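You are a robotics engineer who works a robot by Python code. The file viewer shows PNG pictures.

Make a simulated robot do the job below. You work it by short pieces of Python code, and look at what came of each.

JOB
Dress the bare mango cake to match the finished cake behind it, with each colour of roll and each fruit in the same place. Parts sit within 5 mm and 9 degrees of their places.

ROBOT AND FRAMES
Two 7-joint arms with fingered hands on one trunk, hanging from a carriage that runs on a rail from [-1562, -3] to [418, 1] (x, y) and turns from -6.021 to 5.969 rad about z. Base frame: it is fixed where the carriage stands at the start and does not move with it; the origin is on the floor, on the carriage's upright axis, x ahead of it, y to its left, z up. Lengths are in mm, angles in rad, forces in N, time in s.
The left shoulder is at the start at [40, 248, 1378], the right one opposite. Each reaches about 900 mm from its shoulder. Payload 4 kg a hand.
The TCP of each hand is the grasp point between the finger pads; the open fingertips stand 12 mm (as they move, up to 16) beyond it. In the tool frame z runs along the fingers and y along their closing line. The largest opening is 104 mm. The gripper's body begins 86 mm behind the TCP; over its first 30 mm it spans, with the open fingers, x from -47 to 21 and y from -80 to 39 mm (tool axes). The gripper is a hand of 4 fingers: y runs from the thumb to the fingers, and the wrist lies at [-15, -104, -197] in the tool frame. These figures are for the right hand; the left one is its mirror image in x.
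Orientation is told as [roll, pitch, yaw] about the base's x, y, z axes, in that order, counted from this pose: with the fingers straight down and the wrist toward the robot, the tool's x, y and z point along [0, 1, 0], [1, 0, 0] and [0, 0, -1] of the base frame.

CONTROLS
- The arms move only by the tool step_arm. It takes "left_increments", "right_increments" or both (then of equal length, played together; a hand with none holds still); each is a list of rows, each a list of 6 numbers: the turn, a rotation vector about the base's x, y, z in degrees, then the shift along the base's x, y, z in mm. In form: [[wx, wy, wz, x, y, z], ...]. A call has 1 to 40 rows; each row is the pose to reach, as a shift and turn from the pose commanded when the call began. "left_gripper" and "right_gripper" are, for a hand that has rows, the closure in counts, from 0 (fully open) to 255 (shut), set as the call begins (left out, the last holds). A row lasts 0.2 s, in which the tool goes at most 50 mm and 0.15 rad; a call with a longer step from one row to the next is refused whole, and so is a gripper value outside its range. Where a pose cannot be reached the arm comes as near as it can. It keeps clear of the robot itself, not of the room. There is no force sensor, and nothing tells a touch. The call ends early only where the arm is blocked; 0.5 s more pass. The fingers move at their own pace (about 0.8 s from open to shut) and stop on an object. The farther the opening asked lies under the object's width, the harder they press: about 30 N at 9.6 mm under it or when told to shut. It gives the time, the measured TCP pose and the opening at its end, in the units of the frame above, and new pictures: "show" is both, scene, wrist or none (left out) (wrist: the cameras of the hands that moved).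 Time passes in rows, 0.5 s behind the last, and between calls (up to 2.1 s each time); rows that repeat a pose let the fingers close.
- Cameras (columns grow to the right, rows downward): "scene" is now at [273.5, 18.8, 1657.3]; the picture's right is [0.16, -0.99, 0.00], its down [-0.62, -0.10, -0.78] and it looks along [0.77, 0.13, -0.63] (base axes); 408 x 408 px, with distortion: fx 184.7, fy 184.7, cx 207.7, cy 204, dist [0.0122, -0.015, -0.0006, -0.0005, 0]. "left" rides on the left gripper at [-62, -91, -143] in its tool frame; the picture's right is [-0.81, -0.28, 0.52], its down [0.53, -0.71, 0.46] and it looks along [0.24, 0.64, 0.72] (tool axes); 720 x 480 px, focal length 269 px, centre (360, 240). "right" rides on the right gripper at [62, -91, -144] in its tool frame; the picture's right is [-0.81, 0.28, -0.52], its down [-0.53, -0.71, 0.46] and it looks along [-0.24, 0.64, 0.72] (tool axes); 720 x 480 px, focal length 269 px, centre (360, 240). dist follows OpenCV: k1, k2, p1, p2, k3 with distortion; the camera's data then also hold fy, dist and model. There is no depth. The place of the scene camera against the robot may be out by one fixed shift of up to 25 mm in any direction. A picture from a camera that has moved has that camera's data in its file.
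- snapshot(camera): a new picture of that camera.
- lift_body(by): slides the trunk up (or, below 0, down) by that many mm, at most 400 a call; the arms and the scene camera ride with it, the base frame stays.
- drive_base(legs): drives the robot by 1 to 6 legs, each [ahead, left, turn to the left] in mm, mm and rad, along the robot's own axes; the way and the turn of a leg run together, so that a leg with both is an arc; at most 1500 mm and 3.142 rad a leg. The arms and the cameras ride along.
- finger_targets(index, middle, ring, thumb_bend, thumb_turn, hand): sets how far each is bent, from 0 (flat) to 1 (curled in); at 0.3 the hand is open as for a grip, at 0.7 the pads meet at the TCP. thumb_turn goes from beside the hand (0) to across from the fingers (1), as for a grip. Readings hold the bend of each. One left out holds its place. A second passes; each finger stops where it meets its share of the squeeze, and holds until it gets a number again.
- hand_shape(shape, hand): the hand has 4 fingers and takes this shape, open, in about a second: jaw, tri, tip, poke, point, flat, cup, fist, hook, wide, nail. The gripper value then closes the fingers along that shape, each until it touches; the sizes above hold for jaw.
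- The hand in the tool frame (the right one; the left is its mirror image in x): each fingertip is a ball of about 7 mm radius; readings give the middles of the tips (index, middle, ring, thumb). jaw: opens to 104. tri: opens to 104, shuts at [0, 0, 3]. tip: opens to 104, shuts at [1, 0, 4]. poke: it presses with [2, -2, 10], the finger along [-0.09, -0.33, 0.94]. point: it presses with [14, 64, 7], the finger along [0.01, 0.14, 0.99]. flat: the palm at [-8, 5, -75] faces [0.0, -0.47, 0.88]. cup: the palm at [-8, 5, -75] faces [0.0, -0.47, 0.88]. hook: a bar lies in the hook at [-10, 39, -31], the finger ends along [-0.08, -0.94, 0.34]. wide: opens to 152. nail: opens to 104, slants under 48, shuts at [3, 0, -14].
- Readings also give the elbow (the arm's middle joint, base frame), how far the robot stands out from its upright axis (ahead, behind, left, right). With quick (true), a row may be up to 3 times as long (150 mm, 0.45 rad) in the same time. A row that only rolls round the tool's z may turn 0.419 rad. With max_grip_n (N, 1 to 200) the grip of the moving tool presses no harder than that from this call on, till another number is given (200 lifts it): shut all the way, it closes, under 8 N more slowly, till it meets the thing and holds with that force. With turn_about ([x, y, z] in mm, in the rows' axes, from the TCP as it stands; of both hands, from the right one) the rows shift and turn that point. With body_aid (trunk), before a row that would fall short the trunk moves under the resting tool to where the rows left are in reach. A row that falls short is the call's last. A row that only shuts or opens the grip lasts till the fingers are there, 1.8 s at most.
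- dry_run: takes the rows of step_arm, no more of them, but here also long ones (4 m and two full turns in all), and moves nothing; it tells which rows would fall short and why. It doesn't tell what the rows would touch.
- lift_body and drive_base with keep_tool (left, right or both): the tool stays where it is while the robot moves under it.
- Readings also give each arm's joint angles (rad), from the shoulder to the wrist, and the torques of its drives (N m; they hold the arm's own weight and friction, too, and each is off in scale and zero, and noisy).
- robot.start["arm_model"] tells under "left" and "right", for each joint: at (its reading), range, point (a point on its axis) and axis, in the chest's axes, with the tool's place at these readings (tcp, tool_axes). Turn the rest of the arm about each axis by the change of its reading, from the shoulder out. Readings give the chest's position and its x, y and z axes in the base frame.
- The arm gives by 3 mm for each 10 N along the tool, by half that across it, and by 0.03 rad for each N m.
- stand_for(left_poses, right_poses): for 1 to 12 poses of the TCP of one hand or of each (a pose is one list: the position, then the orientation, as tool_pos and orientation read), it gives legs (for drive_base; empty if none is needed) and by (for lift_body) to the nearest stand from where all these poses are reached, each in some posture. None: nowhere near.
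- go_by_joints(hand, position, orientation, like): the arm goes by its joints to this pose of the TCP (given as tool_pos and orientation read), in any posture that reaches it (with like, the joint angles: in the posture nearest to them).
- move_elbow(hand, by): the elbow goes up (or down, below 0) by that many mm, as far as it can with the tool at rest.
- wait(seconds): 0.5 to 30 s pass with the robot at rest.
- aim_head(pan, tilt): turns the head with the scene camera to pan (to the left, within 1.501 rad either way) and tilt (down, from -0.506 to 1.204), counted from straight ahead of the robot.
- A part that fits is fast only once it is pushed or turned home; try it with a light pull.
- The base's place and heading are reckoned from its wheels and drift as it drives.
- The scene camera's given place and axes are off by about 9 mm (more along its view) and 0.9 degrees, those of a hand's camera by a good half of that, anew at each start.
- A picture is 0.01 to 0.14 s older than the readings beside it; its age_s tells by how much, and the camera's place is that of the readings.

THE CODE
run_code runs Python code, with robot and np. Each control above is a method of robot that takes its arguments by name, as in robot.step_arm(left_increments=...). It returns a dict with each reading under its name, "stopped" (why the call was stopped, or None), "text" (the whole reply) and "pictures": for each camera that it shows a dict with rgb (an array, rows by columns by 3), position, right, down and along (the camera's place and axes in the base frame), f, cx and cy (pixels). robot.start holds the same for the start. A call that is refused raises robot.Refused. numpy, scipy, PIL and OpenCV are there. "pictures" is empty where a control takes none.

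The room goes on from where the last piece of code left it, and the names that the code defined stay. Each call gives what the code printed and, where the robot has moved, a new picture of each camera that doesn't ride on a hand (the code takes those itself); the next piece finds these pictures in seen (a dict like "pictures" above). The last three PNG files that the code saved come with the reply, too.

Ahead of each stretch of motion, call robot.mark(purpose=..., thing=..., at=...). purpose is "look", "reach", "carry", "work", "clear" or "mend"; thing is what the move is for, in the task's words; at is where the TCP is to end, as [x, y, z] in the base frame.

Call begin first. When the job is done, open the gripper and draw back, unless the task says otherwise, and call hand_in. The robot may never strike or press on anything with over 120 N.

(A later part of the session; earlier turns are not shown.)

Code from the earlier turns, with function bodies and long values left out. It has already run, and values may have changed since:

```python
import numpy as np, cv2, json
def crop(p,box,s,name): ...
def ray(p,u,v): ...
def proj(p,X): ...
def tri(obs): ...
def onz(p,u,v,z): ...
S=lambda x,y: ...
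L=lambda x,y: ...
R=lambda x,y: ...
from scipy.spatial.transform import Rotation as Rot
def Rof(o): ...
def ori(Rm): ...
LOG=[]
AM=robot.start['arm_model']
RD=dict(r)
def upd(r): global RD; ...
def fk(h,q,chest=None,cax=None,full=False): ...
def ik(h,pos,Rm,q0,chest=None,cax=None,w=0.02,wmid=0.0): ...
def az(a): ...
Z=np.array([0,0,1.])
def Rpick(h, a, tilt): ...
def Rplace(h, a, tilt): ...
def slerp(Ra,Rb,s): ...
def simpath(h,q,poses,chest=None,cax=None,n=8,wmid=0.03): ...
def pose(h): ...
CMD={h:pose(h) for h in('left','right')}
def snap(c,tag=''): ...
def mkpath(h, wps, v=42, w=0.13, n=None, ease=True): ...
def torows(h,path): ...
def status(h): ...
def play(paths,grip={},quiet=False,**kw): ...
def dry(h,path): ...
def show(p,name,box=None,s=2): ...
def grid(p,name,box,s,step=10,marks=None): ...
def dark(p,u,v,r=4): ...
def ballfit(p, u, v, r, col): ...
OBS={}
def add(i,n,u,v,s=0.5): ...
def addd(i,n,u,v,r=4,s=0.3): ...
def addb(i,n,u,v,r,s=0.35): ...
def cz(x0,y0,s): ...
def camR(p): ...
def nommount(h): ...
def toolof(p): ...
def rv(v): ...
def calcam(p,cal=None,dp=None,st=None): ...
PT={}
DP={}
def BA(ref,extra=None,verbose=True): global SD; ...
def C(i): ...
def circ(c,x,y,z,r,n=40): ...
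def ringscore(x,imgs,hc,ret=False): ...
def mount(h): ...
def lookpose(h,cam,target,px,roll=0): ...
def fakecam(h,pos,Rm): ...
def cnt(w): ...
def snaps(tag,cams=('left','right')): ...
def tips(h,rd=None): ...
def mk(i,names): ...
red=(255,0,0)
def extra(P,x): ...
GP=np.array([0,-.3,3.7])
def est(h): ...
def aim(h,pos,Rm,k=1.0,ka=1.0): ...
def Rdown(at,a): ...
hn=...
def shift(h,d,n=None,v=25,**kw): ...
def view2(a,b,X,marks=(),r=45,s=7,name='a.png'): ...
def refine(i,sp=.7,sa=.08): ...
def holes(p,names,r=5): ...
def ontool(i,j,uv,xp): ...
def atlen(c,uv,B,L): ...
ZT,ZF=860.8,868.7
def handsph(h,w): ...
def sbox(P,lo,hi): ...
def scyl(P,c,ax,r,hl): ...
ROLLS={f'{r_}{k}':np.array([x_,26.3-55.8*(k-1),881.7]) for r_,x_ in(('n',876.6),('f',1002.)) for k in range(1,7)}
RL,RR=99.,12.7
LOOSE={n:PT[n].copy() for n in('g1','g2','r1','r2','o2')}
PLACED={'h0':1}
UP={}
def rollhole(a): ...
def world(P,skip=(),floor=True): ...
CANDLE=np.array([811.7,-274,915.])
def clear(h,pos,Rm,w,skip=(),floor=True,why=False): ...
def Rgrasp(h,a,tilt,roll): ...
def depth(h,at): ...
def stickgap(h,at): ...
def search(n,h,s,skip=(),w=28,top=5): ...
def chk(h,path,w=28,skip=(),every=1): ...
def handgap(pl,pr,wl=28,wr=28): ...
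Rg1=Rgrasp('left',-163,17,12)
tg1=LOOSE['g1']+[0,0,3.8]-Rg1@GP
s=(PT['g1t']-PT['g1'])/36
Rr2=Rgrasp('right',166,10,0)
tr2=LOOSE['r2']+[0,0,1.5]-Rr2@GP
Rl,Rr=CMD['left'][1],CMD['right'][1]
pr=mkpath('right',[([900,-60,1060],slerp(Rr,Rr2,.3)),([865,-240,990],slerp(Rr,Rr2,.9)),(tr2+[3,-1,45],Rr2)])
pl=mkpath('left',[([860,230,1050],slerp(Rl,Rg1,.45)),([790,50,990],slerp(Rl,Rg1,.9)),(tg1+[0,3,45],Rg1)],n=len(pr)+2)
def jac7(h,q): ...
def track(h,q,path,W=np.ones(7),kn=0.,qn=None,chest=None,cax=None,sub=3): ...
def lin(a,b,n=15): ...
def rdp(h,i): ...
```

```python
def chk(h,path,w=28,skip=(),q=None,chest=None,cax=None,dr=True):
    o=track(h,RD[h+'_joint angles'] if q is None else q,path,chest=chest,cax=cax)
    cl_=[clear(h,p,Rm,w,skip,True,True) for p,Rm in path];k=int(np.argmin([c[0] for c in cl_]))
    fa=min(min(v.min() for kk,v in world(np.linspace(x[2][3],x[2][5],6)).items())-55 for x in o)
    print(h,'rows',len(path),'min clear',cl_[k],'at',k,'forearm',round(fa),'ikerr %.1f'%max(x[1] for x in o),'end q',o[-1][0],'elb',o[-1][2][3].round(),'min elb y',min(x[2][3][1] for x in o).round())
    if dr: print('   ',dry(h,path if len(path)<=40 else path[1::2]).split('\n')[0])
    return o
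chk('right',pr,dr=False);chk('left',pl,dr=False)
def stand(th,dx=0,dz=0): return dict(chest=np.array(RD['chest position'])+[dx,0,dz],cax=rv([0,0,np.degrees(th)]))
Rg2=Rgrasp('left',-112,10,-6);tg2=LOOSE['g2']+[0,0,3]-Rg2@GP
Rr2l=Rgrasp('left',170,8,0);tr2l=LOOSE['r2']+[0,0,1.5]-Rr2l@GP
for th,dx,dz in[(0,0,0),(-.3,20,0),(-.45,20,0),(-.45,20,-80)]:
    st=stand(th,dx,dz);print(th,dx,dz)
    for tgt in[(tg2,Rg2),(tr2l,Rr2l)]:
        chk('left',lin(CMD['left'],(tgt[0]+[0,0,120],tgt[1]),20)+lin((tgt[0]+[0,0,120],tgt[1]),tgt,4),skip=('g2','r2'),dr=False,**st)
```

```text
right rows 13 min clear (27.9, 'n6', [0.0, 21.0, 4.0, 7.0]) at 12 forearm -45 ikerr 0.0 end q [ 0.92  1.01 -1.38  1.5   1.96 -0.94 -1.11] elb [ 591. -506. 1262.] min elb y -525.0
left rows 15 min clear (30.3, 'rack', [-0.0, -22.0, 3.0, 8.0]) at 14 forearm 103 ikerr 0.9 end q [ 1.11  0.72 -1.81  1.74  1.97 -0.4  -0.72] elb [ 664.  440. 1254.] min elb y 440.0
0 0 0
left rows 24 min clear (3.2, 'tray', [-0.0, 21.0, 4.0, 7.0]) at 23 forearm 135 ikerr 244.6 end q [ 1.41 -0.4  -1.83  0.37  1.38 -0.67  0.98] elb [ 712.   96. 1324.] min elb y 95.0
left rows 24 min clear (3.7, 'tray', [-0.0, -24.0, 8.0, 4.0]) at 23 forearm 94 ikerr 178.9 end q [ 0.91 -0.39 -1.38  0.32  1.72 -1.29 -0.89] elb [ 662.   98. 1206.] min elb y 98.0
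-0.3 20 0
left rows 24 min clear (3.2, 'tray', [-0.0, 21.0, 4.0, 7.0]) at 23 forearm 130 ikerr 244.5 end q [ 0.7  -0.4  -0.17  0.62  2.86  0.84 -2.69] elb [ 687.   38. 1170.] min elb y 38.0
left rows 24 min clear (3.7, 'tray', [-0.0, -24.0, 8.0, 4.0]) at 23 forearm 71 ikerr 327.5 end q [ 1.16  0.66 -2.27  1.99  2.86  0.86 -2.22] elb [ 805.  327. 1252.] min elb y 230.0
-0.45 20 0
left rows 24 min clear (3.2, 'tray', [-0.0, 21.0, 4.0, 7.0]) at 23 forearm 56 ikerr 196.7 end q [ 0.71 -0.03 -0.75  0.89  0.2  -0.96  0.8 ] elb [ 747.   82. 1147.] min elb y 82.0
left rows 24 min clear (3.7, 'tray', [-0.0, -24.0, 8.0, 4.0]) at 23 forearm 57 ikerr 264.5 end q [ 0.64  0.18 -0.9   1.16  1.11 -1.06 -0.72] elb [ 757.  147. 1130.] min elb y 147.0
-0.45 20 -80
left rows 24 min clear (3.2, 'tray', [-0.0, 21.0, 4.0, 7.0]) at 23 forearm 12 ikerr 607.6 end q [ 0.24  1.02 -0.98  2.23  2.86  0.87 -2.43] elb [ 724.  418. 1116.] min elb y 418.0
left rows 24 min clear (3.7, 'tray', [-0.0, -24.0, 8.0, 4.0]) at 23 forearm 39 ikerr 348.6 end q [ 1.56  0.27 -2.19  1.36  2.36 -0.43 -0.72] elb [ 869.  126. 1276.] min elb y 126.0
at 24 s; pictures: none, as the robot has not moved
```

```python
def postures(h,pos,Rm,chest=None,cax=None,q3s=np.arange(-2.2,1.01,.25)):
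    c=np.array(RD['chest position'] if chest is None else chest);A=np.array(RD['chest axes']).T if cax is None else cax
    rg=np.array(AM[h]['range']);out=[]
    for q3 in q3s:
        for sg in(-1,1):
            for q5 in(-1.5,1.5):
                q=np.array([.4,.3,q3,1.4,q5,sg*.9,0.]);Wi=np.array([1,1,1e-8,1,1,1,1.])
                for it in range(40):
                    tp,Rq,J,ps=jac7(h,q);e=np.r_[(A.T@(pos-c)-tp)/1000,cv2.Rodrigues(A.T@Rm@Rq.T)[0].ravel()]
                    if np.linalg.norm(e)<1e-4: break
                    dq=(J*Wi).T@np.linalg.solve((J*Wi)@J.T+1e-5*np.eye(6),e);q=q+dq*min(1,.5/np.abs(dq).max());q[3]=max(q[3],.3)
                q=(q+np.pi)%(2*np.pi)-np.pi
                if np.linalg.norm(e)<1e-4 and (q>rg[:,0]).all() and (q<rg[:,1]).all() and not any(np.abs(q-o[0]).max()<.05 for o in out):
                    out.append((q,float(np.minimum(q-rg[:,0],rg[:,1]-q).min()),c+A@ps[3],c+A@ps[5]))
    return out
def lp(*a,**k):
    for o in postures(*a,**k): print('  ',o[0],'margin %.2f'%o[1],'elb',o[2].round(),'wr',o[3].round())
print('r2 right');lp('right',tr2,Rr2)
print('g2 left -0.4');lp('left',tg2,Rg2,**stand(-.4,20,0))
print('r2 left -0.4');lp('left',tr2l,Rr2l,**stand(-.4,20,0))
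print('g1 left');lp('left',tg1,Rg1)
```

```text
1. -370. 1075.]
   [ 1.24  0.92 -1.95  1.4   2.35 -0.72 -1.36] margin 0.51 elb [ 633. -489. 1296.] wr [ 881. -370. 1075.]
   [ 1.24  0.92 -1.95  1.4  -0.79  0.72  1.79] margin 0.62 elb [ 633. -489. 1296.] wr [ 881. -370. 1075.]
   [ 1.07  0.95 -1.7   1.4   2.17 -0.8  -1.27] margin 0.69 elb [ 615. -493. 1272.] wr [ 881. -370. 1075.]
   [ 1.07  0.95 -1.7   1.4  -0.97  0.8   1.87] margin 0.87 elb [ 615. -493. 1272.] wr [ 881. -370. 1075.]
   [ 0.9   0.95 -1.45  1.4   2.01 -0.88 -1.21] margin 0.85 elb [ 599. -493. 1248.] wr [ 881. -370. 1075.]
   [ 0.9   0.95 -1.45  1.4  -1.13  0.88  1.93] margin 1.07 elb [ 599. -493. 1248.] wr [ 881. -370. 1075.]
   [ 0.73  0.93 -1.2   1.4   1.86 -0.97 -1.16] margin 1.00 elb [ 584. -489. 1223.] wr [ 881. -370. 1075.]
   [ 0.73  0.93 -1.2   1.4  -1.28  0.97  1.98] margin 1.02 elb [ 584. -489. 1223.] wr [ 881. -370. 1075.]
   [ 0.57  0.87 -0.95  1.4   1.72 -1.07 -1.14] margin 0.94 elb [ 568. -479. 1196.] wr [ 881. -370. 1075.]
   [ 0.57  0.87 -0.95  1.4  -1.42  1.07  2.  ] margin 0.94 elb [ 568. -479. 1196.] wr [ 881. -370. 1075.]
   [ 0.43  0.78 -0.7   1.4   1.56 -1.19 -1.13] margin 0.82 elb [ 553. -462. 1166.] wr [ 881. -370. 1075.]
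   [ 0.43  0.78 -0.7   1.4  -1.58  1.19  2.01] margin 0.82 elb [ 553. -462. 1166.] wr [ 881. -370. 1075.]
   [ 0.32  0.65 -0.45  1.4   1.38 -1.33 -1.14] margin 0.67 elb [ 539. -433. 1134.] wr [ 881. -370. 1075.]
   [ 0.32  0.65 -0.45  1.4  -1.76  1.33  2.  ] margin 0.67 elb [ 539. -433. 1134.] wr [ 881. -370. 1075.]
   [ 0.24  0.47 -0.2   1.4   1.16 -1.5  -1.2 ] margin 0.51 elb [ 530. -389. 1102.] wr [ 881. -370. 1075.]
   [ 0.24  0.47 -0.2   1.4  -1.98  1.5   1.95] margin 0.51 elb [ 530. -389. 1102.] wr [ 881. -370. 1075.]
   [ 0.23  0.26  0.05  1.4   0.91 -1.67 -1.3 ] margin 0.33 elb [ 531. -331. 1080.] wr [ 881. -370. 1075.]
   [ 0.23  0.26  0.05  1.4  -2.24  1.67  1.84] margin 0.33 elb [ 531. -331. 1080.] wr [ 881. -370. 1075.]
   [ 0.27  0.03  0.3   1.4   0.61 -1.82 -1.45] margin 0.19 elb [ 544. -266. 1073.] wr [ 881. -370. 1075.]
   [ 0.27  0.03  0.3   1.4  -2.53  1.82  1.69] margin 0.19 elb [ 544. -266. 1073.] wr [ 881. -370. 1075.]
   [ 0.36 -0.17  0.55  1.4   0.3  -1.91 -1.64] margin 0.10 elb [ 568. -209. 1085.] wr [ 881. -370. 1075.]
   [ 0.36 -0.17  0.55  1.4  -2.84  1.91  1.5 ] margin 0.02 elb [ 568. -209. 1085.] wr [ 881. -370. 1075.]
   [ 0.48 -0.32  0.8   1.4   0.   -1.93 -1.83] margin 0.07 elb [ 595. -166. 1109.] wr [ 881. -370. 1075.]
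g2 left -0.4
   [ 1.32 -0.05 -2.2   0.79  1.24 -0.56  1.37] margin 0.35 elb [ 812.   57. 1281.] wr [ 936. -210. 1086.]
   [ 1.32 -0.05 -2.2   0.79 -1.9   0.56 -1.78] margin 0.35 elb [ 812.   57. 1281.] wr [ 936. -210. 1086.]
   [ 1.23  0.01 -1.95  0.79  1.05 -0.65  1.29] margin 0.41 elb [ 811.   72. 1257.] wr [ 936. -210. 1086.]
   [ 1.23  0.01 -1.95  0.79 -2.09  0.65 -1.85] margin 0.41 elb [ 811.   72. 1257.] wr [ 936. -210. 1086.]
   [ 1.12  0.03 -1.7   0.79  0.87 -0.73  1.2 ] margin 0.43 elb [ 804.   83. 1233.] wr [ 936. -210. 1086.]
   [ 1.12  0.03 -1.7   0.79 -2.27  0.73 -1.94] margin 0.43 elb [ 804.   83. 1233.] wr [ 936. -210. 1086.]
   [ 1.01  0.03 -1.45  0.79  0.69 -0.8   1.1 ] margin 0.43 elb [ 792.   88. 1209.] wr [ 936. -210. 1086.]
   [ 1.01  0.03 -1.45  0.79 -2.45  0.8  -2.04] margin 0.41 elb [ 792.   88. 1209.] wr [ 936. -210. 1086.]
   [ 0.91  0.01 -1.2   0.79  0.51 -0.86  0.99] margin 0.41 elb [ 775.   88. 1187.] wr [ 936. -210. 1086.]
   [ 0.91  0.01 -1.2   0.79 -2.63  0.86 -2.15] margin 0.24 elb [ 775.   88. 1187.] wr [ 936. -210. 1086.]
   [ 0.81 -0.05 -0.95  0.79  0.34 -0.9   0.87] margin 0.36 elb [ 755.   82. 1169.] wr [ 936. -210. 1086.]
   [ 0.81 -0.05 -0.95  0.79 -2.81  0.9  -2.27] margin 0.06 elb [ 755.   82. 1169.] wr [ 936. -210. 1086.]
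   [ 0.73 -0.12 -0.7   0.79  0.15 -0.93  0.74] margin 0.28 elb [ 733.   70. 1155.] wr [ 936. -210. 1086.]
   [ 0.67 -0.22 -0.45  0.79 -0.03 -0.93  0.61] margin 0.18 elb [ 710.   54. 1148.] wr [ 936. -210. 1086.]
   [ 0.63 -0.32 -0.2   0.79 -0.22 -0.92  0.48] margin 0.08 elb [ 689.   35. 1149.] wr [ 936. -210. 1086.]
r2 left -0.4
   [ 1.36  0.12 -2.2   1.09  2.52 -0.44 -0.98] margin 0.35 elb [ 839.  106. 1293.] wr [ 919. -162. 1077.]
   [ 1.36  0.12 -2.2   1.09 -0.63  0.44  2.16] margin 0.37 elb [ 839.  105. 1293.] wr [ 919. -162. 1077.]
   [ 1.23  0.19 -1.95  1.09  2.11 -0.54 -0.79] margin 0.59 elb [ 835.  128. 1260.] wr [ 919. -162. 1077.]
   [ 1.23  0.19 -1.95  1.09 -1.03  0.54  2.35] margin 0.59 elb [ 835.  128. 1260.] wr [ 919. -162. 1077.]
   [ 1.1   0.23 -1.7   1.09  1.81 -0.66 -0.7 ] margin 0.63 elb [ 823.  143. 1227.] wr [ 919. -162. 1077.]
   [ 1.1   0.23 -1.7   1.09 -1.33  0.66  2.44] margin 0.56 elb [ 823.  143. 1227.] wr [ 919. -162. 1077.]
   [ 0.95  0.23 -1.45  1.09  1.57 -0.79 -0.68] margin 0.63 elb [ 805.  151. 1194.] wr [ 919. -162. 1077.]
   [ 0.95  0.23 -1.45  1.09 -1.57  0.79  2.46] margin 0.54 elb [ 805.  151. 1194.] wr [ 919. -162. 1077.]
   [ 0.81  0.19 -1.2   1.09  1.35 -0.92 -0.7 ] margin 0.59 elb [ 781.  151. 1164.] wr [ 919. -162. 1077.]
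   [ 0.81  0.19 -1.2   1.09 -1.79  0.92  2.44] margin 0.56 elb [ 781.  151. 1164.] wr [ 919. -162. 1077.]
   [ 0.69  0.12 -0.95  1.09  1.15 -1.05 -0.75] margin 0.53 elb [ 752.  143. 1138.] wr [ 919. -162. 1077.]
   [ 0.69  0.12 -0.95  1.09 -1.99  1.05  2.39] margin 0.53 elb [ 752.  143. 1138.] wr [ 919. -162. 1077.]
   [ 0.57  0.02 -0.7   1.09  0.93 -1.17 -0.83] margin 0.42 elb [ 719.  126. 1118.] wr [ 919. -162. 1077.]
   [ 0.57  0.02 -0.7   1.09 -2.21  1.17  2.31] margin 0.42 elb [ 719.  126. 1118.] wr [ 919. -162. 1077.]
   [ 0.48 -0.11 -0.45  1.09  0.71 -1.28 -0.94] margin 0.29 elb [ 684.  100. 1107.] wr [ 919. -162. 1077.]
   [ 0.49 -0.11 -0.45  1.09 -2.43  1.28  2.2 ] margin 0.29 elb [ 684.  100. 1107.] wr [ 919. -162. 1077.]
   [ 0.43 -0.27 -0.2   1.09  0.47 -1.36 -1.07] margin 0.13 elb [ 653.   68. 1108.] wr [ 919. -162. 1077.]
   [ 0.43 -0.27 -0.2   1.09 -2.67  1.36  2.07] margin 0.13 elb [ 653.   68. 1108.] wr [ 919. -162. 1077.]
g1 left
   [ 1.31  0.54 -2.2   1.62 -0.2   0.23  1.61] margin 0.37 elb [ 706.  396. 1286.] wr [ 807.  160. 1044.]
   [ 1.13  0.63 -1.95  1.62  2.29 -0.32 -1.02] margin 0.57 elb [ 678.  417. 1249.] wr [ 807.  160. 1044.]
   [ 1.13  0.63 -1.95  1.62 -0.85  0.32  2.12] margin 0.62 elb [ 678.  417. 1249.] wr [ 807.  160. 1044.]
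   [ 0.94  0.67 -1.7   1.62  1.95 -0.44 -0.82] margin 0.87 elb [ 650.  426. 1214.] wr [ 807.  160. 1044.]
   [ 0.94  0.67 -1.7   1.62 -1.19  0.44  2.32] margin 0.68 elb [ 650.  426. 1214.] wr [ 807.  160. 1044.]
   [ 0.75  0.67 -1.45  1.62  1.74 -0.57 -0.74] margin 0.89 elb [ 620.  426. 1181.] wr [ 807.  160. 1044.]
   [ 0.75  0.67 -1.45  1.62 -1.4   0.57  2.4 ] margin 0.60 elb [ 620.  426. 1181.] wr [ 807.  160. 1044.]
   [ 0.57  0.63 -1.2   1.62  1.57 -0.71 -0.72] margin 0.89 elb [ 589.  417. 1148.] wr [ 807.  160. 1044.]
   [ 0.57  0.63 -1.2   1.62 -1.57  0.72  2.42] margin 0.58 elb [ 589.  417. 1148.] wr [ 807.  160. 1044.]
   [ 0.39  0.55 -0.95  1.62  1.42 -0.87 -0.74] margin 0.89 elb [ 556.  397. 1116.] wr [ 807.  160. 1044.]
   [ 0.39  0.55 -0.95  1.62 -1.72  0.87  2.4 ] margin 0.60 elb [ 556.  397. 1116.] wr [ 807.  160. 1044.]
   [ 0.22  0.41 -0.7   1.62  1.26 -1.05 -0.79] margin 0.82 elb [ 521.  362. 1086.] wr [ 807.  160. 1044.]
   [ 0.22  0.41 -0.7   1.62 -1.88  1.05  2.35] margin 0.65 elb [ 521.  362. 1086.] wr [ 807.  160. 1044.]
   [ 0.09  0.22 -0.45  1.62  1.08 -1.25 -0.88] margin 0.62 elb [ 487.  307. 1062.] wr [ 807.  160. 1044.]
   [ 0.09  0.22 -0.45  1.62 -2.07  1.25  2.26] margin 0.62 elb [ 487.  307. 1062.] wr [ 807.  160. 1044.]
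   [ 0.   -0.04 -0.2   1.62  0.85 -1.46 -1.03] margin 0.36 elb [ 461.  230. 1054.] wr [ 807.  160. 1044.]
   [ 0.   -0.04 -0.2   1.62 -2.3   1.46  2.11] margin 0.36 elb [ 461.  230. 1054.] wr [ 807.  160. 1044.]
   [-0.02 -0.32  0.05  1.62  0.58 -1.63 -1.23] margin 0.08 elb [ 455.  148. 1070.] wr [ 807.  160. 1044.]
   [-0.02 -0.32  0.05  1.62 -2.57  1.63  1.91] margin 0.08 elb [ 455.  148. 1070.] wr [ 807.  160. 1044.]
at 24 s; pictures: none, as the robot has not moved
```

```python
def solve(h,pos,Rm,q0,q3=None,chest=None,cax=None):
    c=np.array(RD['chest position'] if chest is None else chest);A=np.array(RD['chest axes']).T if cax is None else cax
    q=np.array(q0,float);Wi=np.ones(7)
    if q3 is not None: q[2]=q3;Wi[2]=1e-8
    for it in range(80):
        tp,Rq,J,ps=jac7(h,q);e=np.r_[(A.T@(pos-c)-tp)/1000,cv2.Rodrigues(A.T@Rm@Rq.T)[0].ravel()]
        if np.linalg.norm(e)<1e-5: break
        dq=(J*Wi).T@np.linalg.solve((J*Wi)@J.T+1e-6*np.eye(6),e);q=q+dq*min(1,.3/np.abs(dq).max())
    return q
def resample(h,dense,v=42,w=.13,n=None): return mkpath(h,dense,v,w,n)
def jpath(h,qs,end,bump=0,m=40):
    # poses along a smooth joint path; ends are blended onto the commanded and wanted poses
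    qs=[np.array(RD[h+'_joint angles'])]+list(qs);s=np.linspace(0,1,m+1)
    if len(qs)==2: Q=qs[0]+s[:,None]*(qs[1]-qs[0])
    else:
        from scipy.interpolate import PchipInterpolator
        d=np.r_[0,np.cumsum([np.linalg.norm(b-a) for a,b in zip(qs[:-1],qs[1:])])];Q=PchipInterpolator(d/d[-1],np.array(qs))(s)
    F=[fk(h,q) for q in Q];d0=CMD[h][0]-F[0][0];d1=end[0]-F[-1][0];r0=CMD[h][1]@F[0][1].T;r1=end[1]@F[-1][1].T
    return [(f[0]+d0*(1-u)+d1*u+Z*bump*np.sin(np.pi*u),slerp(r0,r1,u)@f[1]) for f,u in zip(F[1:],s[1:])]
pre=(tg1+[0,4,40],Rg1);qg=solve('left',*pre,[.22,.41,-.7,1.62,1.26,-1.05,-.79],-.85);print(qg)
pl=mkpath('left',jpath('left',[qg],pre,25));chk('left',pl);print([x[0].round().tolist() for x in pl[::2]])
Rh=Rgrasp('right',-38,15,0);HP=np.array([862,-326,878.]);lp('right',HP-Rh@GP,Rh,q3s=[-.7,-.45,-.2])
pr=mkpath('right',[([900,-60,1050],slerp(Rr,Rh,.4)),([875,-290,990],Rh)]);chk('right',pr);print(handgap(pl,pr))
```

```text
[ 0.35  0.56 -0.85  1.73  1.36 -0.97 -0.65]
left rows 16 min clear (-20.8, 'cake', [-0.0, -28.0, -7.0, 10.0]) at 7 forearm 90 ikerr 0.0 end q [ 0.53  0.66 -1.09  1.73  1.49 -0.81 -0.62] elb [ 580.  426. 1149.] min elb y 426.0
    every row is in reach
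[[876.0, 265.0, 1006.0], [890.0, 263.0, 990.0], [897.0, 245.0, 966.0], [893.0, 211.0, 943.0], [879.0, 164.0, 923.0], [855.0, 110.0, 913.0], [822.0, 58.0, 913.0], [788.0, 17.0, 922.0]]
   [ 0.21  0.08 -0.2   1.47 -0.52 -1.97  2.35] margin 0.04 elb [ 527. -266. 1067.] wr [ 874. -203. 1068.]
   [ 0.21  0.08 -0.2   1.47  2.62  1.97 -0.79] margin 0.04 elb [ 527. -267. 1067.] wr [ 874. -203. 1068.]
right rows 24 min clear (66.5, 'candle', [-30.0, 24.0, -33.0, 10.0]) at 23 forearm 144 ikerr 0.0 end q [ 0.29 -0.39  0.13  1.64 -1.16 -1.92  1.93] elb [ 546. -127. 1098.] min elb y -265.0
    right hand would fall short: row 22, 23, 24 (row 22: the arm would meet the robot's body; short by 6.0 mm and 0.035 rad; another posture of the arm reaches the last pose; with body_aid the robot looks for a place from which the rows are in reach)
(73, 15)
at 24 s; pictures: scene
```

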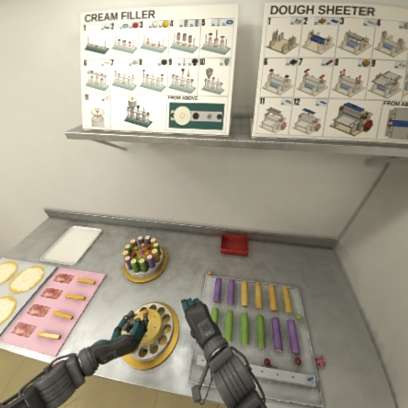

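```python
pl=mkpath('left',jpath('left',[qg],pre,95));chk('left',pl);print([x[0].round().tolist() for x in pl[::2]])
ps=lookpose('right',(735,-190,1050),LOOSE['g1'],(90,400),-45);print(ps[0],ps[1][:,2],np.degrees(Rot.from_matrix(ps[1]@Rr.T).magnitude()))
ps=(np.array([915,-150,1030.]),rv([0,0,-12])@Rr);print(proj(fakecam('right',*ps),np.array([LOOSE['g1'],LOOSE['r1'],LOOSE['r2'],LOOSE['g2']])))
pr=mkpath('right',[ps]);chk('right',pr);print(handgap(pl,pr))
```

```text
left rows 16 min clear (23.1, 'rack', [-0.0, -24.0, 8.0, 4.0]) at 13 forearm 98 ikerr 0.0 end q [ 0.43  0.61 -0.96  1.73  1.42 -0.89 -0.63] elb [ 563.  414. 1130.] min elb y 414.0
    every row is in reach
[[876.0, 265.0, 1013.0], [890.0, 263.0, 1021.0], [897.0, 245.0, 1021.0], [893.0, 211.0, 1011.0], [879.0, 164.0, 992.0], [855.0, 110.0, 968.0], [822.0, 58.0, 945.0], [788.0, 17.0, 929.0]]
[ 844.06  -52.11 1041.15] [ 0.33  0.72 -0.61] 35.30715091283639
[[-355.99  454.28]
 [ 137.22  631.92]
 [ 340.44  809.1 ]
 [ 420.07  528.43]]
right rows 8 min clear (104.7, 'n1', [0.0, -24.0, 8.0, 4.0]) at 2 forearm 43 ikerr 0.0 end q [-0.12  0.66 -0.38  2.01  0.23 -0.18  0.36] elb [ 427. -437. 1113.] min elb y -437.0
    every row is in reach
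(125, 0)
at 24 s; pictures: scene
```

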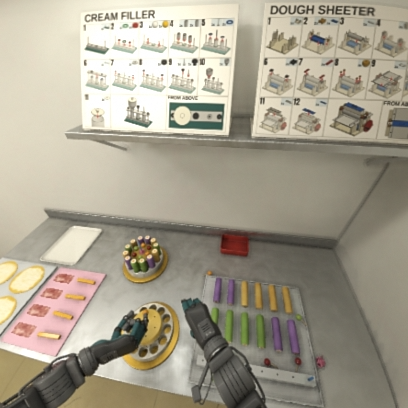

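```python
ps=(np.array([940,-85,1025.]),rv([0,0,-22])@Rr)
pr=mkpath('right',[ps]);o=chk('right',pr);g=handgap(pl,pr);print(g,handgap([(tg1,Rg1)],[ps]))
if min(x[2][3][1] for x in o)>-400 and g[0]>40:
    robot.mark(purpose='reach',thing='green fruit',at=tg1.round().tolist())
    play({'left':pl,'right':pr},grip={'left':cnt(28)})
    a,b=snaps('pre g1');print(RD['left_fingertips'])
    nm=['g1','g1t','k1','k2','k3','k4','tnl']
    grid(a,'a.png',(260,160,560,420),4,20,mk(a['id'],nm));show(b,'b.png')
```

```text
right rows 7 min clear (102.7, 'n1', [0.0, -24.0, 8.0, 4.0]) at 2 forearm 140 ikerr 0.0 end q [-0.13  0.2  -0.35  1.95 -0.09 -0.33  0.26] elb [ 418. -300. 1057.] min elb y -300.0
    every row is in reach
(66, 15) (89, 0)
left pos [779.8   6.5 927. ] err [ 0.61 -1.91  1.18] angerr [ 0.05 -0.26  0.06] w 29.6 q [0.415, 0.597, -0.932, 1.731, 1.407, -0.909, -0.635] elb [560.7, 411.7, 1128.5]
right pos [ 939.2  -84.  1025.2] err [-0.8  1.   0.2] angerr [-0.15  0.15  0.02] w 35.9 q [-0.129, 0.192, -0.346, 1.946, -0.086, -0.34, 0.253] elb [419.0, -299.9, 1056.4]
ids [28, 29]
[[0.5, 21.0, 3.9], [8.6, -3.5, -46.8], [25.6, -6.9, -55.9], [-0.7, -21.7, 2.5]]
at 28 s; pictures: scene, a.png, b.png
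```

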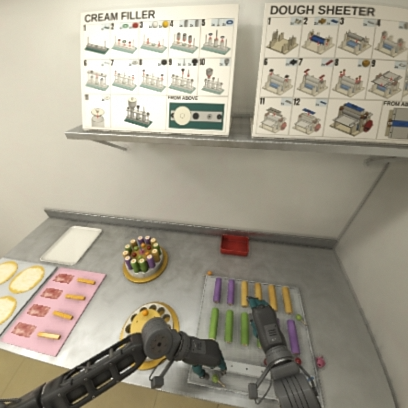

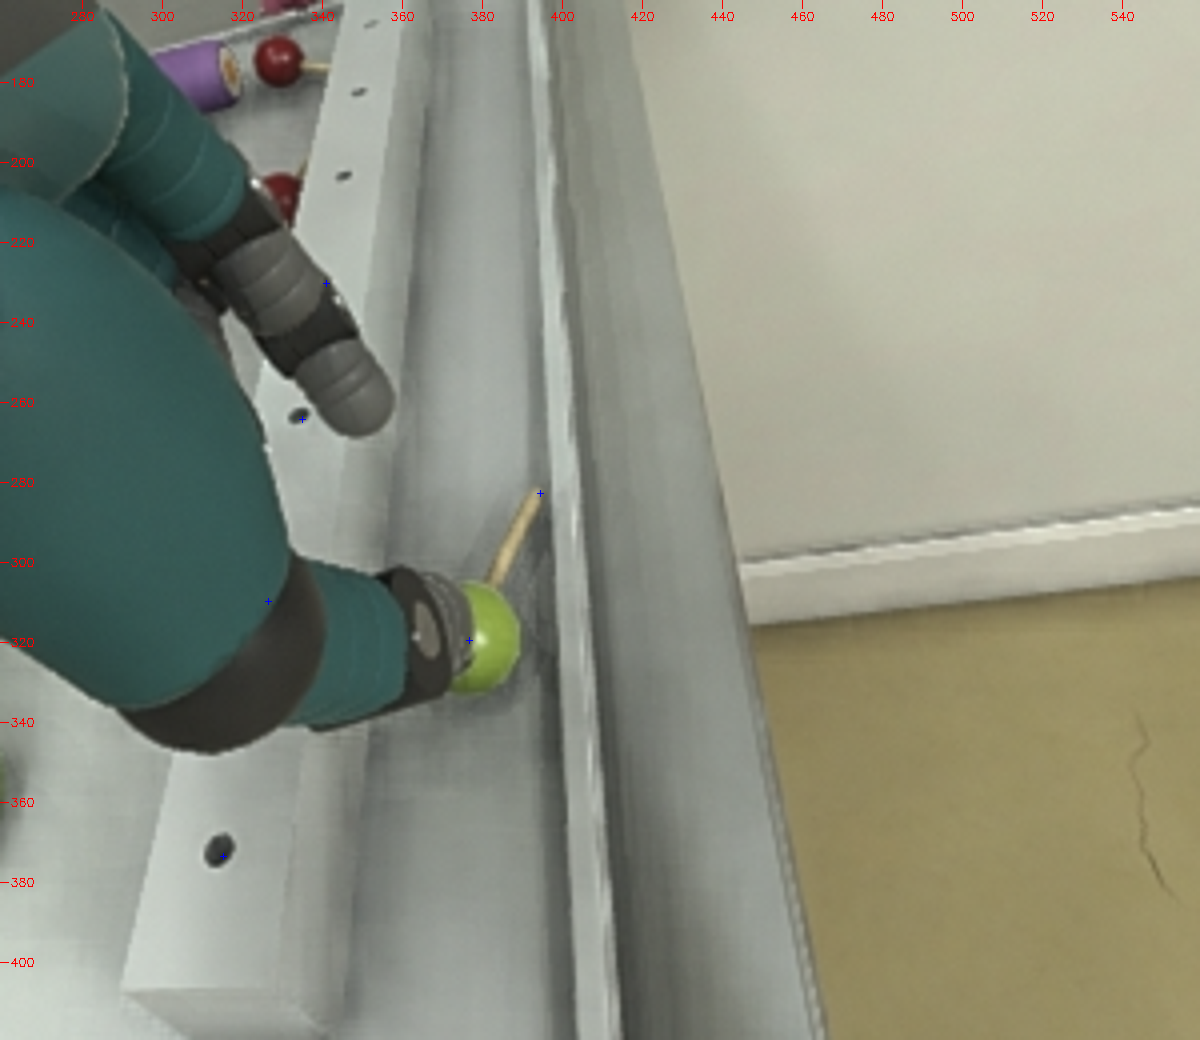

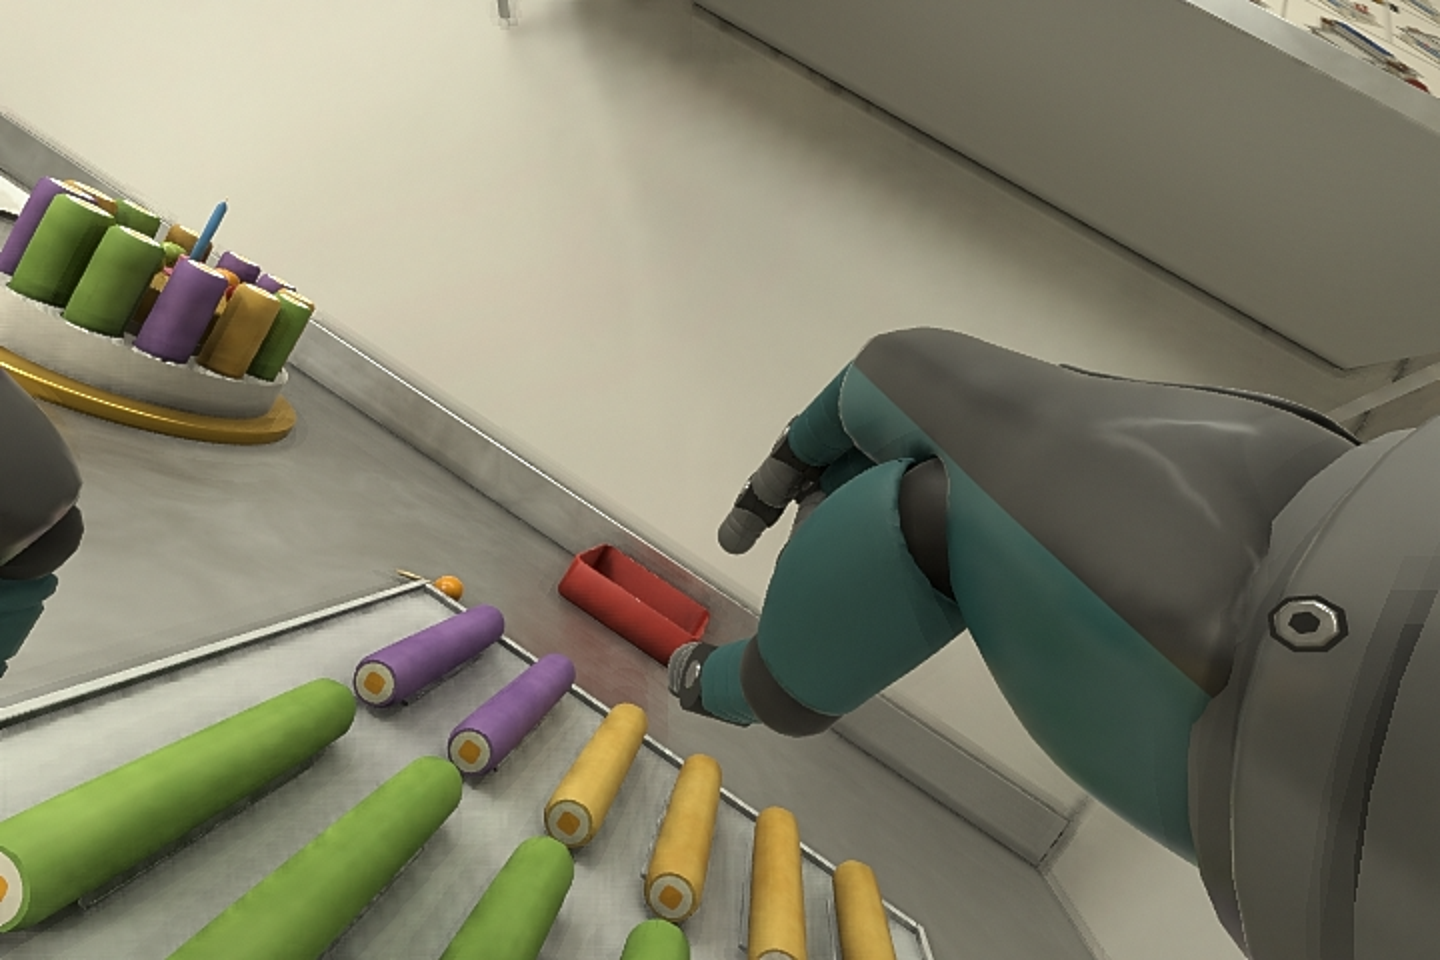

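```python
c=cz(260,160,4)
addd(28,'k1',*c(219,850),6);addd(28,'k3',*c(298,415),4);addd(28,'k5',*c(344,176),3);addd(28,'k6',*c(359,92),3);addd(28,'k7',*c(372,24),3)
addb(28,'g1',*c(466,638),13.5,.5);add(28,'g1t',*c(537,488));addb(28,'r2',*c(279,62),6.3)
def fill(p,u,v,r=8):
    # middle of the orange filling on a roll's end
    rgb=p['rgb'].astype(float);x0,y0=int(round(u))-r,int(round(v))-r;w=rgb[y0:y0+2*r+1,x0:x0+2*r+1]
    m=((w[...,0]-w[...,2])/(w.sum(2)+20)>.26).astype(np.uint8);n,lab=cv2.connectedComponents(m,connectivity=4);k=lab[r,r]
    if k==0: return None
    yy,xx=np.nonzero(lab==k);return xx.mean()+x0,yy.mean()+y0
for n,uv in dict(f1=(187,341.5),f2=(234.5,375),f3=(284,411),f4=(335.5,448)).items(): print(n,fill(b,*uv));add(29,n,*fill(b,*uv))
addb(29,'o2',224,294,6.5,.6)
BA(1,extra)
for n in['g1','g1t','k1','hc','r2']: print(n,PT[n],SD[n])
LOOSE['g1']=PT['g1'].copy();tg1=LOOSE['g1']+[0,0,3.8]-Rg1@GP
s=(PT['g1t']-PT['g1']);s/=np.linalg.norm(s);print(Rg1.T@s,clear('left',tg1,Rg1,29,('g1',),True,True),clear('left',tg1,Rg1,29,('g1',),False,True),depth('left',Rg1.T@s),stickgap('left',Rg1.T@s))
play({'left':mkpath('left',[aim('left',tg1+[0,0,6],Rg1)],v=20)})
a,=snaps('near g1',['left'])
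addd(a['id'],'k1',*proj(C(a),PT['k1']),7);addd(a['id'],'k5',*proj(C(a),PT['k5']),3);refine(a)
t,Rm=est('left');print('grasp pt - ball',t+Rm@GP-PT['g1'])
grid(a,'a.png',(290,200,450,370),6,10,mk(a['id'],nm)+[(*x,red) for x in proj(C(a),tips('left'))])
```

```text
f1 (np.float64(186.72), np.float64(340.92))
f2 (np.float64(234.48148148148147), np.float64(375.55555555555554))
f3 (np.float64(283.8588235294118), np.float64(411.16470588235296))
f4 (np.float64(334.8863636363636), np.float64(448.1136363636364))
cost 182.69949917456717 dof 320
left [ 2.59  1.64  9.11 -0.87  0.25 -0.31] sd [0.38 0.42 0.49 0.08 0.07 0.07]
right [-2.58  5.19  2.58  0.09 -0.42  0.07] sd [0.56 0.55 0.59 0.09 0.09 0.07]
scene [ 13.01 -12.13  -6.54  -0.27   0.36   0.5 ] sd [4.52 5.07 1.98 0.35 0.29 0.24]
stands {0: array([-0.27, -0.92,  0.  ,  0.01])}
21 right 7 rms 1.67 [ 0.15  0.07  0.15  0.    0.   -0.01] [('h0', 6.2)]
26 left 3 rms 0.16 [-0.23 -0.4   0.02 -0.    0.01 -0.  ] []
27 right 6 rms 0.18 [-0.13  0.26  0.19  0.01  0.    0.01] []
28 left 8 rms 1.25 [-0.21  0.38 -0.36 -0.    0.01 -0.  ] [('k3', 4.8)]
29 right 5 rms 0.60 [ 0.52 -0.44  0.32 -0.02 -0.01 -0.  ] []
g1 [778.52   3.51 878.61] [0.45 0.53 0.78]
g1t [763.69 -28.78 879.17] [0.49 0.71 1.04]
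k1 [812.13  47.61 896.46] [0.4  0.44 0.53]
hc [868.37 251.62 942.4 ] [0.36 0.38 0.39]
r2 [ 858.82 -256.98  878.69] [0.63 0.76 0.78]
[-0.59  0.73  0.33] (1.1, 'tray', [-0.0, -25.0, 8.0, 4.0]) (2.4, 'rack', [-1.0, 31.0, -10.0, 8.0]) 12.621998471186863 2.3497325925372645
left pos [780.6   6.5 890.9] err [1.61 0.85 0.46] angerr [ 0.29 -0.17  0.15] w 29.6 q [0.393, 0.557, -0.946, 1.634, 1.415, -0.88, -0.719] elb [557.6, 402.4, 1116.9]
ids [30]
refine 30 2 [-0.08  3.09  2.76 -0.02 -0.01 -0.18] rms 2.36
grasp pt - ball [ 0.7   5.75 11.43]
at 29 s; pictures: scene, a.png
```

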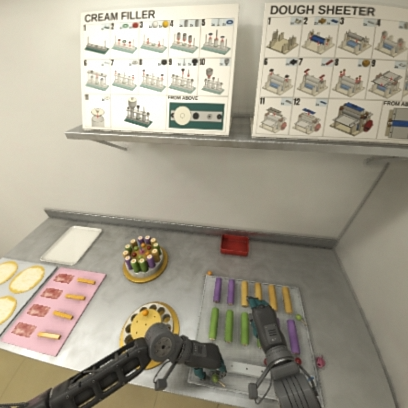

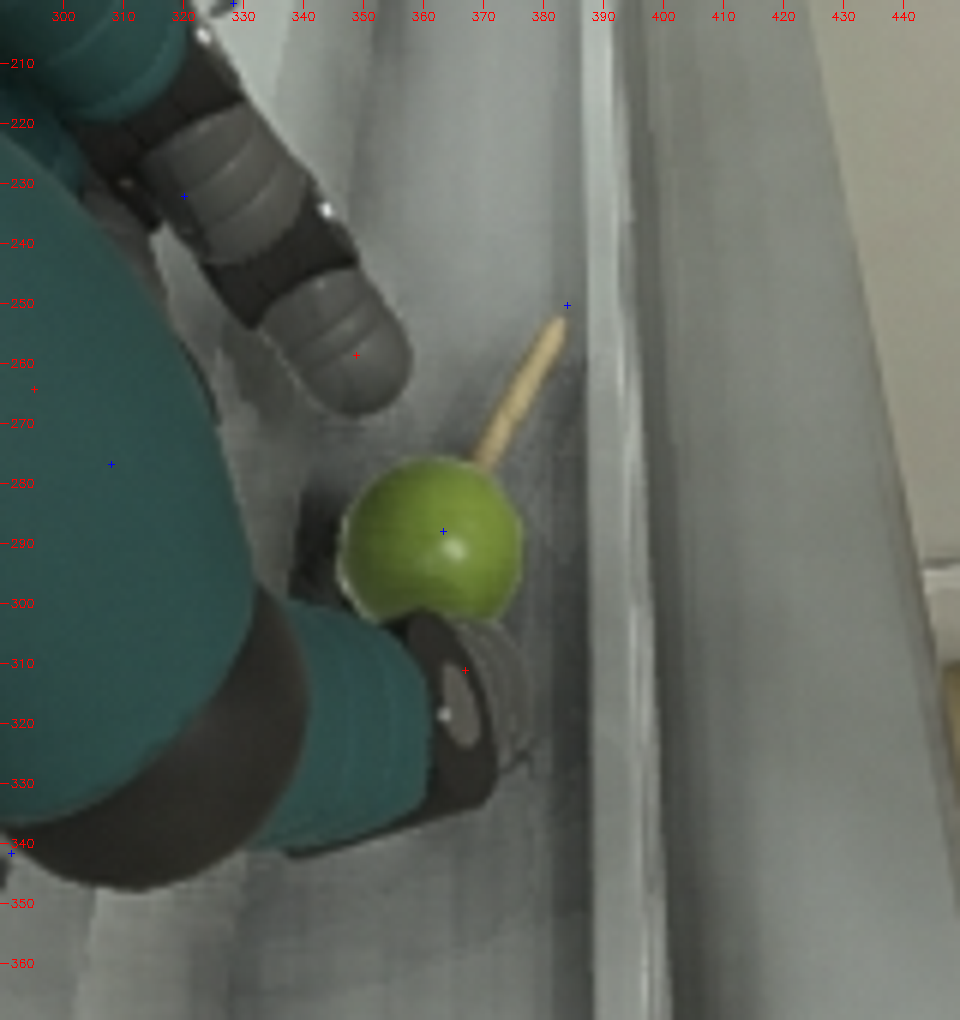

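```python
for k in[(21,'h0'),(28,'k3'),(30,'k1'),(30,'k5')]: OBS.pop(k,None)
DP.pop(30);c=cz(290,200,6)
addb(30,'g1',*c(431,550),15.5);add(30,'g1t',*c(563,315));refine(30)
t,Rm=est('left');e=t+Rm@GP-PT['g1'];print('grasp pt - ball',e)
if np.abs(e[:2]).max()<4:
    play({'left':mkpath('left',[aim('left',tg1+[0,0,-.2],Rg1)],v=20)},quiet=True)
    play({'left':[CMD['left']]},grip={'left':255},max_grip_n=6);print(RD['left_fingertips'])
    a,=snaps('grip g1',['left'])
    t,Rm=est('left');print('grasp pt - ball',t+Rm@GP-PT['g1'])
    grid(a,'a.png',(290,200,450,370),6,10,mk(a['id'],nm)+[(*x,red) for x in proj(C(a),tips('left'))])
```

```text
refine 30 2 [-0.26 -0.82  0.44 -0.    0.    0.  ] rms 0.3
grasp pt - ball [0.52 1.84 9.11]
left pos [779.4   4.6 885.6] err [0.92 0.78 0.67] angerr [ 0.08 -0.4   0.28] w 17.0 q [0.386, 0.548, -0.946, 1.62, 1.424, -0.871, -0.742] elb [553.9, 397.7, 1115.6]
[[-1.5, 13.9, 3.8], [8.1, -2.4, -53.7], [25.4, -6.9, -60.8], [-1.3, -14.9, 2.4]]
ids [31]
grasp pt - ball [0.98 0.32 4.1 ]
at 31 s; pictures: scene, a.png
```

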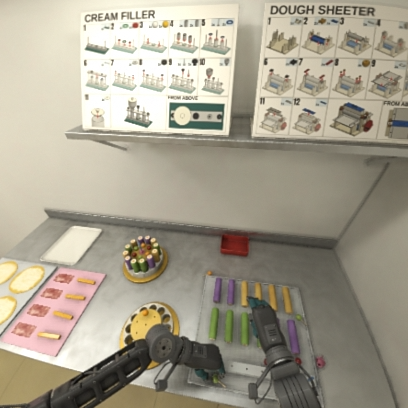

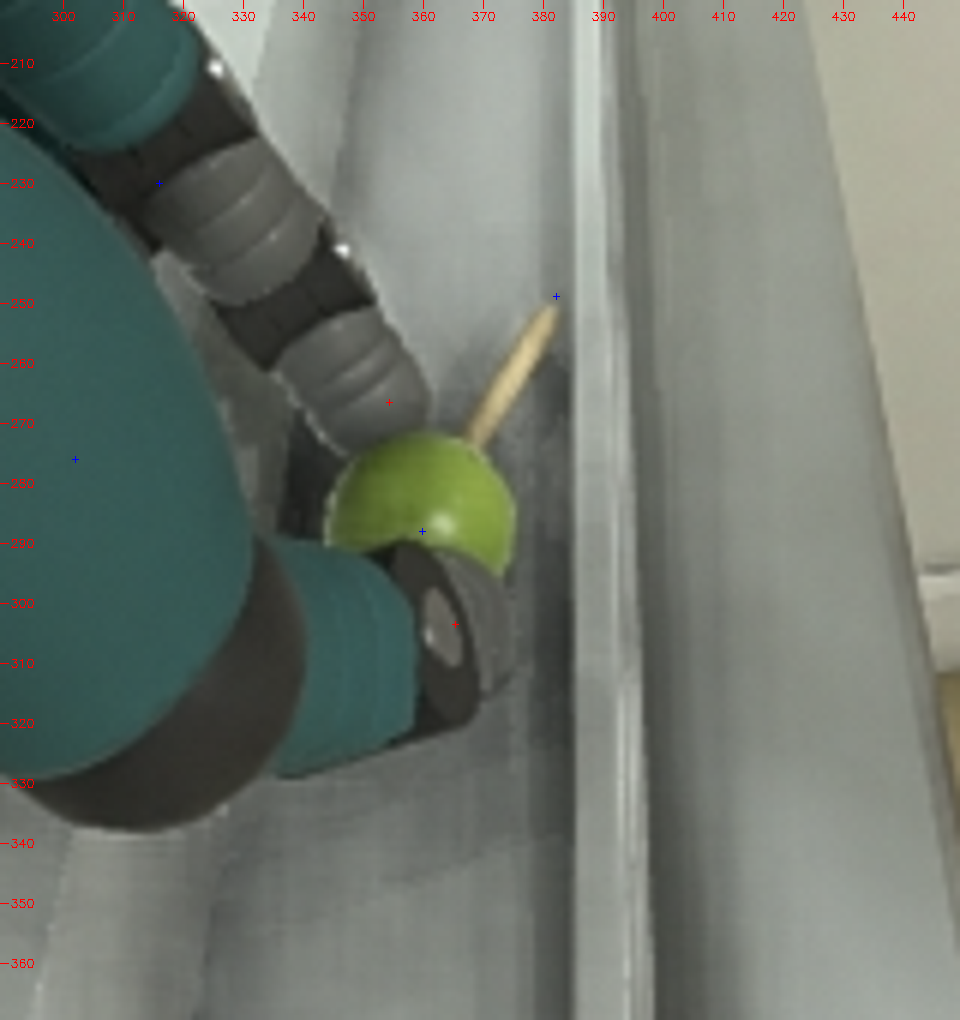

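```python
c=cz(290,200,6);ua=ballfit(a,*c(421,527),15.5,'g')
t,Rm=est('left');B=onz(C(a),*ua[:2],878.7);Tp=atlen(C(a),c(556,304),B,36.3);print(B,Tp,onz(C(a),*c(556,304),879))
Tp=onz(C(a),*c(556,304),879);Bt=Rm.T@(B-t);Tt=Rm.T@(Tp-t);at=(Tt-Bt)/np.linalg.norm(Tt-Bt);print(Bt,Tt,at)
LOOSE.pop('g1')
def placeopts(h,hole,Bt,Tt,azs,w=22):
    at=(Tt-Bt)/np.linalg.norm(Tt-Bt)
    for a_ in azs:
        Rp=Rdown(at,a_);dm=0;why=None
        for d in np.arange(0,26,1.):
            cl_=clear(h,PT[hole]-[0,0,d]-Rp@Tt,Rp,w,(),True,True)
            if cl_[0]<1.5: why=cl_;break
            dm=d
        tp=PT[hole]+[0,0,5]-Rp@Tt;cam=fakecam(h,tp,Rp)['position']-PT[hole];ps_=postures(h,tp,Rp,q3s=[-.5,-1.2])
        print(a_,'depth',dm,why,'cam az %.0f h %.0f'%(np.degrees(np.arctan2(cam[1],cam[0])),cam[2]),[(o[0].round(1).tolist(),round(o[1],2)) for o in ps_ if o[0][5]<0 or abs(o[0][4])<1.6])
placeopts('left','h60',Bt,Tt,range(-60,61,20))
```

```text
[778.61   2.58 878.7 ] [array([756.11,   2.34, 907.19]), array([764.52, -30.78, 876.07])] [763.73 -27.66 879.  ]
[ 0.03 -0.23  7.99] [-20.66  23.78  19.42] [-0.61  0.71  0.34]
-60 depth 9.0 (1.0, 'cake', [-1.0, 27.0, -10.0, 8.0]) cam az 80 h 113 [([0.3, 1.0, -0.5, 1.6, -1.3, 1.3, -0.5], 0.7), ([0.3, 1.0, -0.5, 1.6, 1.8, -1.3, 2.6], 0.38), ([0.7, 1.2, -1.2, 1.6, -1.0, 1.1, -0.6], 0.93), ([0.7, 1.2, -1.2, 1.6, 2.2, -1.1, 2.5], 0.49)]
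-40 depth 9.0 (1.0, 'cake', [-2.0, 29.0, -16.0, 9.0]) cam az 100 h 113 [([0.1, 1.2, -0.5, 1.8, -1.3, 0.9, -0.2], 0.71), ([0.1, 1.2, -0.5, 1.8, 1.9, -0.9, 2.9], 0.08), ([0.6, 1.3, -1.2, 1.8, -1.0, 0.7, -0.3], 0.71), ([0.6, 1.3, -1.2, 1.8, 2.1, -0.7, 2.8], 0.2)]
-20 depth 9.0 (1.0, 'cake', [-2.0, 32.0, -22.0, 9.0]) cam az 120 h 113 [([-0.0, 1.3, -0.5, 2.0, 1.5, -0.5, -2.8], 0.21), ([0.6, 1.4, -1.2, 2.0, 1.7, -0.3, -2.8], 0.2), ([0.6, 1.4, -1.2, 2.0, -1.5, 0.3, 0.3], 0.52)]
0 depth 9.0 (1.0, 'cake', [-3.0, 36.0, -34.0, 10.0]) cam az 140 h 113 [([-0.1, 1.2, -0.5, 2.1, 0.7, -0.5, -1.8], 0.38), ([0.5, 1.4, -1.2, 2.1, 0.5, -0.4, -1.4], 0.38)]
20 depth 9.0 (1.0, 'cake', [-3.0, 36.0, -34.0, 10.0]) cam az 160 h 113 [([-0.1, 1.0, -0.5, 2.2, 0.2, -0.8, -1.3], 0.32), ([0.5, 1.2, -1.2, 2.2, 0.1, -0.8, -0.9], 0.32)]
40 depth 9.0 (1.0, 'cake', [-3.0, 36.0, -34.0, 10.0]) cam az -180 h 113 [([-0.1, 0.7, -0.5, 2.2, -0.1, -1.2, -1.2], 0.35), ([0.5, 1.0, -1.2, 2.2, 0.0, -1.2, -0.7], 0.35)]
60 depth 9.0 (1.0, 'cake', [-3.0, 36.0, -34.0, 10.0]) cam az -160 h 113 [([-0.0, 0.4, -0.5, 2.1, -0.3, -1.4, -1.0], 0.46), ([0.6, 0.9, -1.2, 2.1, 0.0, -1.5, -0.5], 0.46)]
at 31 s; pictures: none, as the robot has not moved
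```

```python
Rp=Rdown(at,0);tp=PT['h60']+[0,0,12]-Rp@Tt
p0,Rc=CMD['left']
pl=mkpath('left',[(p0+[-2,0,30],Rc),(p0+[10,40,90],slerp(Rc,Rp,.15)),([850,200,1030],slerp(Rc,Rp,.7)),(tp+[-3,-8,15],slerp(Rc,Rp,.97)),(tp,Rp)]);pl=[(p0+[0,0,5],Rc)]+pl
chk('left',pl,18)
HC=PT['hc'].copy()
OBSR=lookpose('right',HC+az(240)*230+[0,0,80],HC+[0,0,10],(150,250),-25);print(OBSR[0])
pr=[CMD['right']]*6+mkpath('right',[OBSR],n=len(pl)-6);chk('right',pr,36);g=handgap(pl,pr);print(g)
```

```text
left rows 18 min clear (6.0, 'rack', [-1.0, 23.0, -6.0, 8.0]) at 0 forearm 66 ikerr 0.0 end q [ 0.34  1.35 -1.01  2.15  0.55 -0.43 -1.51] elb [ 478.  561. 1293.] min elb y 398.0
    every row is in reach
[916.04 115.02 998.33]
right rows 18 min clear (83.6, 'n1', [0.0, -37.0, -18.0, 12.0]) at 14 forearm 91 ikerr 0.0 end q [ 0.12  0.13 -0.72  1.59 -0.   -0.05  0.24] elb [ 492. -269. 1059.] min elb y -299.0
    every row is in reach
(61, 3)
at 31 s; pictures: scene
```

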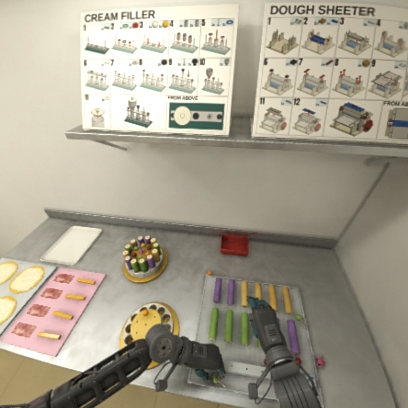

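```python
robot.mark(purpose='carry',thing='green fruit',at=tp.round().tolist())
play({'left':pl,'right':pr})
a,b=snaps('over h60');print(RD['left_fingertips'])
t,Rm=est('left')
ca,cb=view2(a,b,PT['h60']*.6+PT['hc']*.4+[0,0,15],[t+Rm@Tt,t+Rm@Bt]+[PT[n] for n in hn],r=70,s=5)
```

```text
left pos [864.6 284.8 991.1] err [-0.06 -0.5   0.48] angerr [-0.29  0.08 -0.28] w 0.0 q [0.339, 1.353, -0.997, 2.145, 0.574, -0.426, -1.532] elb [479.1, 560.7, 1291.7]
right pos [916.5 116.7 999.8] err [0.46 1.68 1.47] angerr [-0.1  -0.19 -0.03] w 35.9 q [0.122, 0.126, -0.721, 1.592, 0.002, -0.051, 0.234] elb [494.3, -268.5, 1060.0]
ids [32, 33]
[[-1.7, 5.8, 4.1], [9.6, -3.8, -59.3], [25.8, -3.5, -66.7], [0.5, -4.3, 2.3]]
origins [(np.int64(295), np.int64(178)), (np.int64(73), np.int64(165))]
at 35 s; pictures: scene, a.png
```

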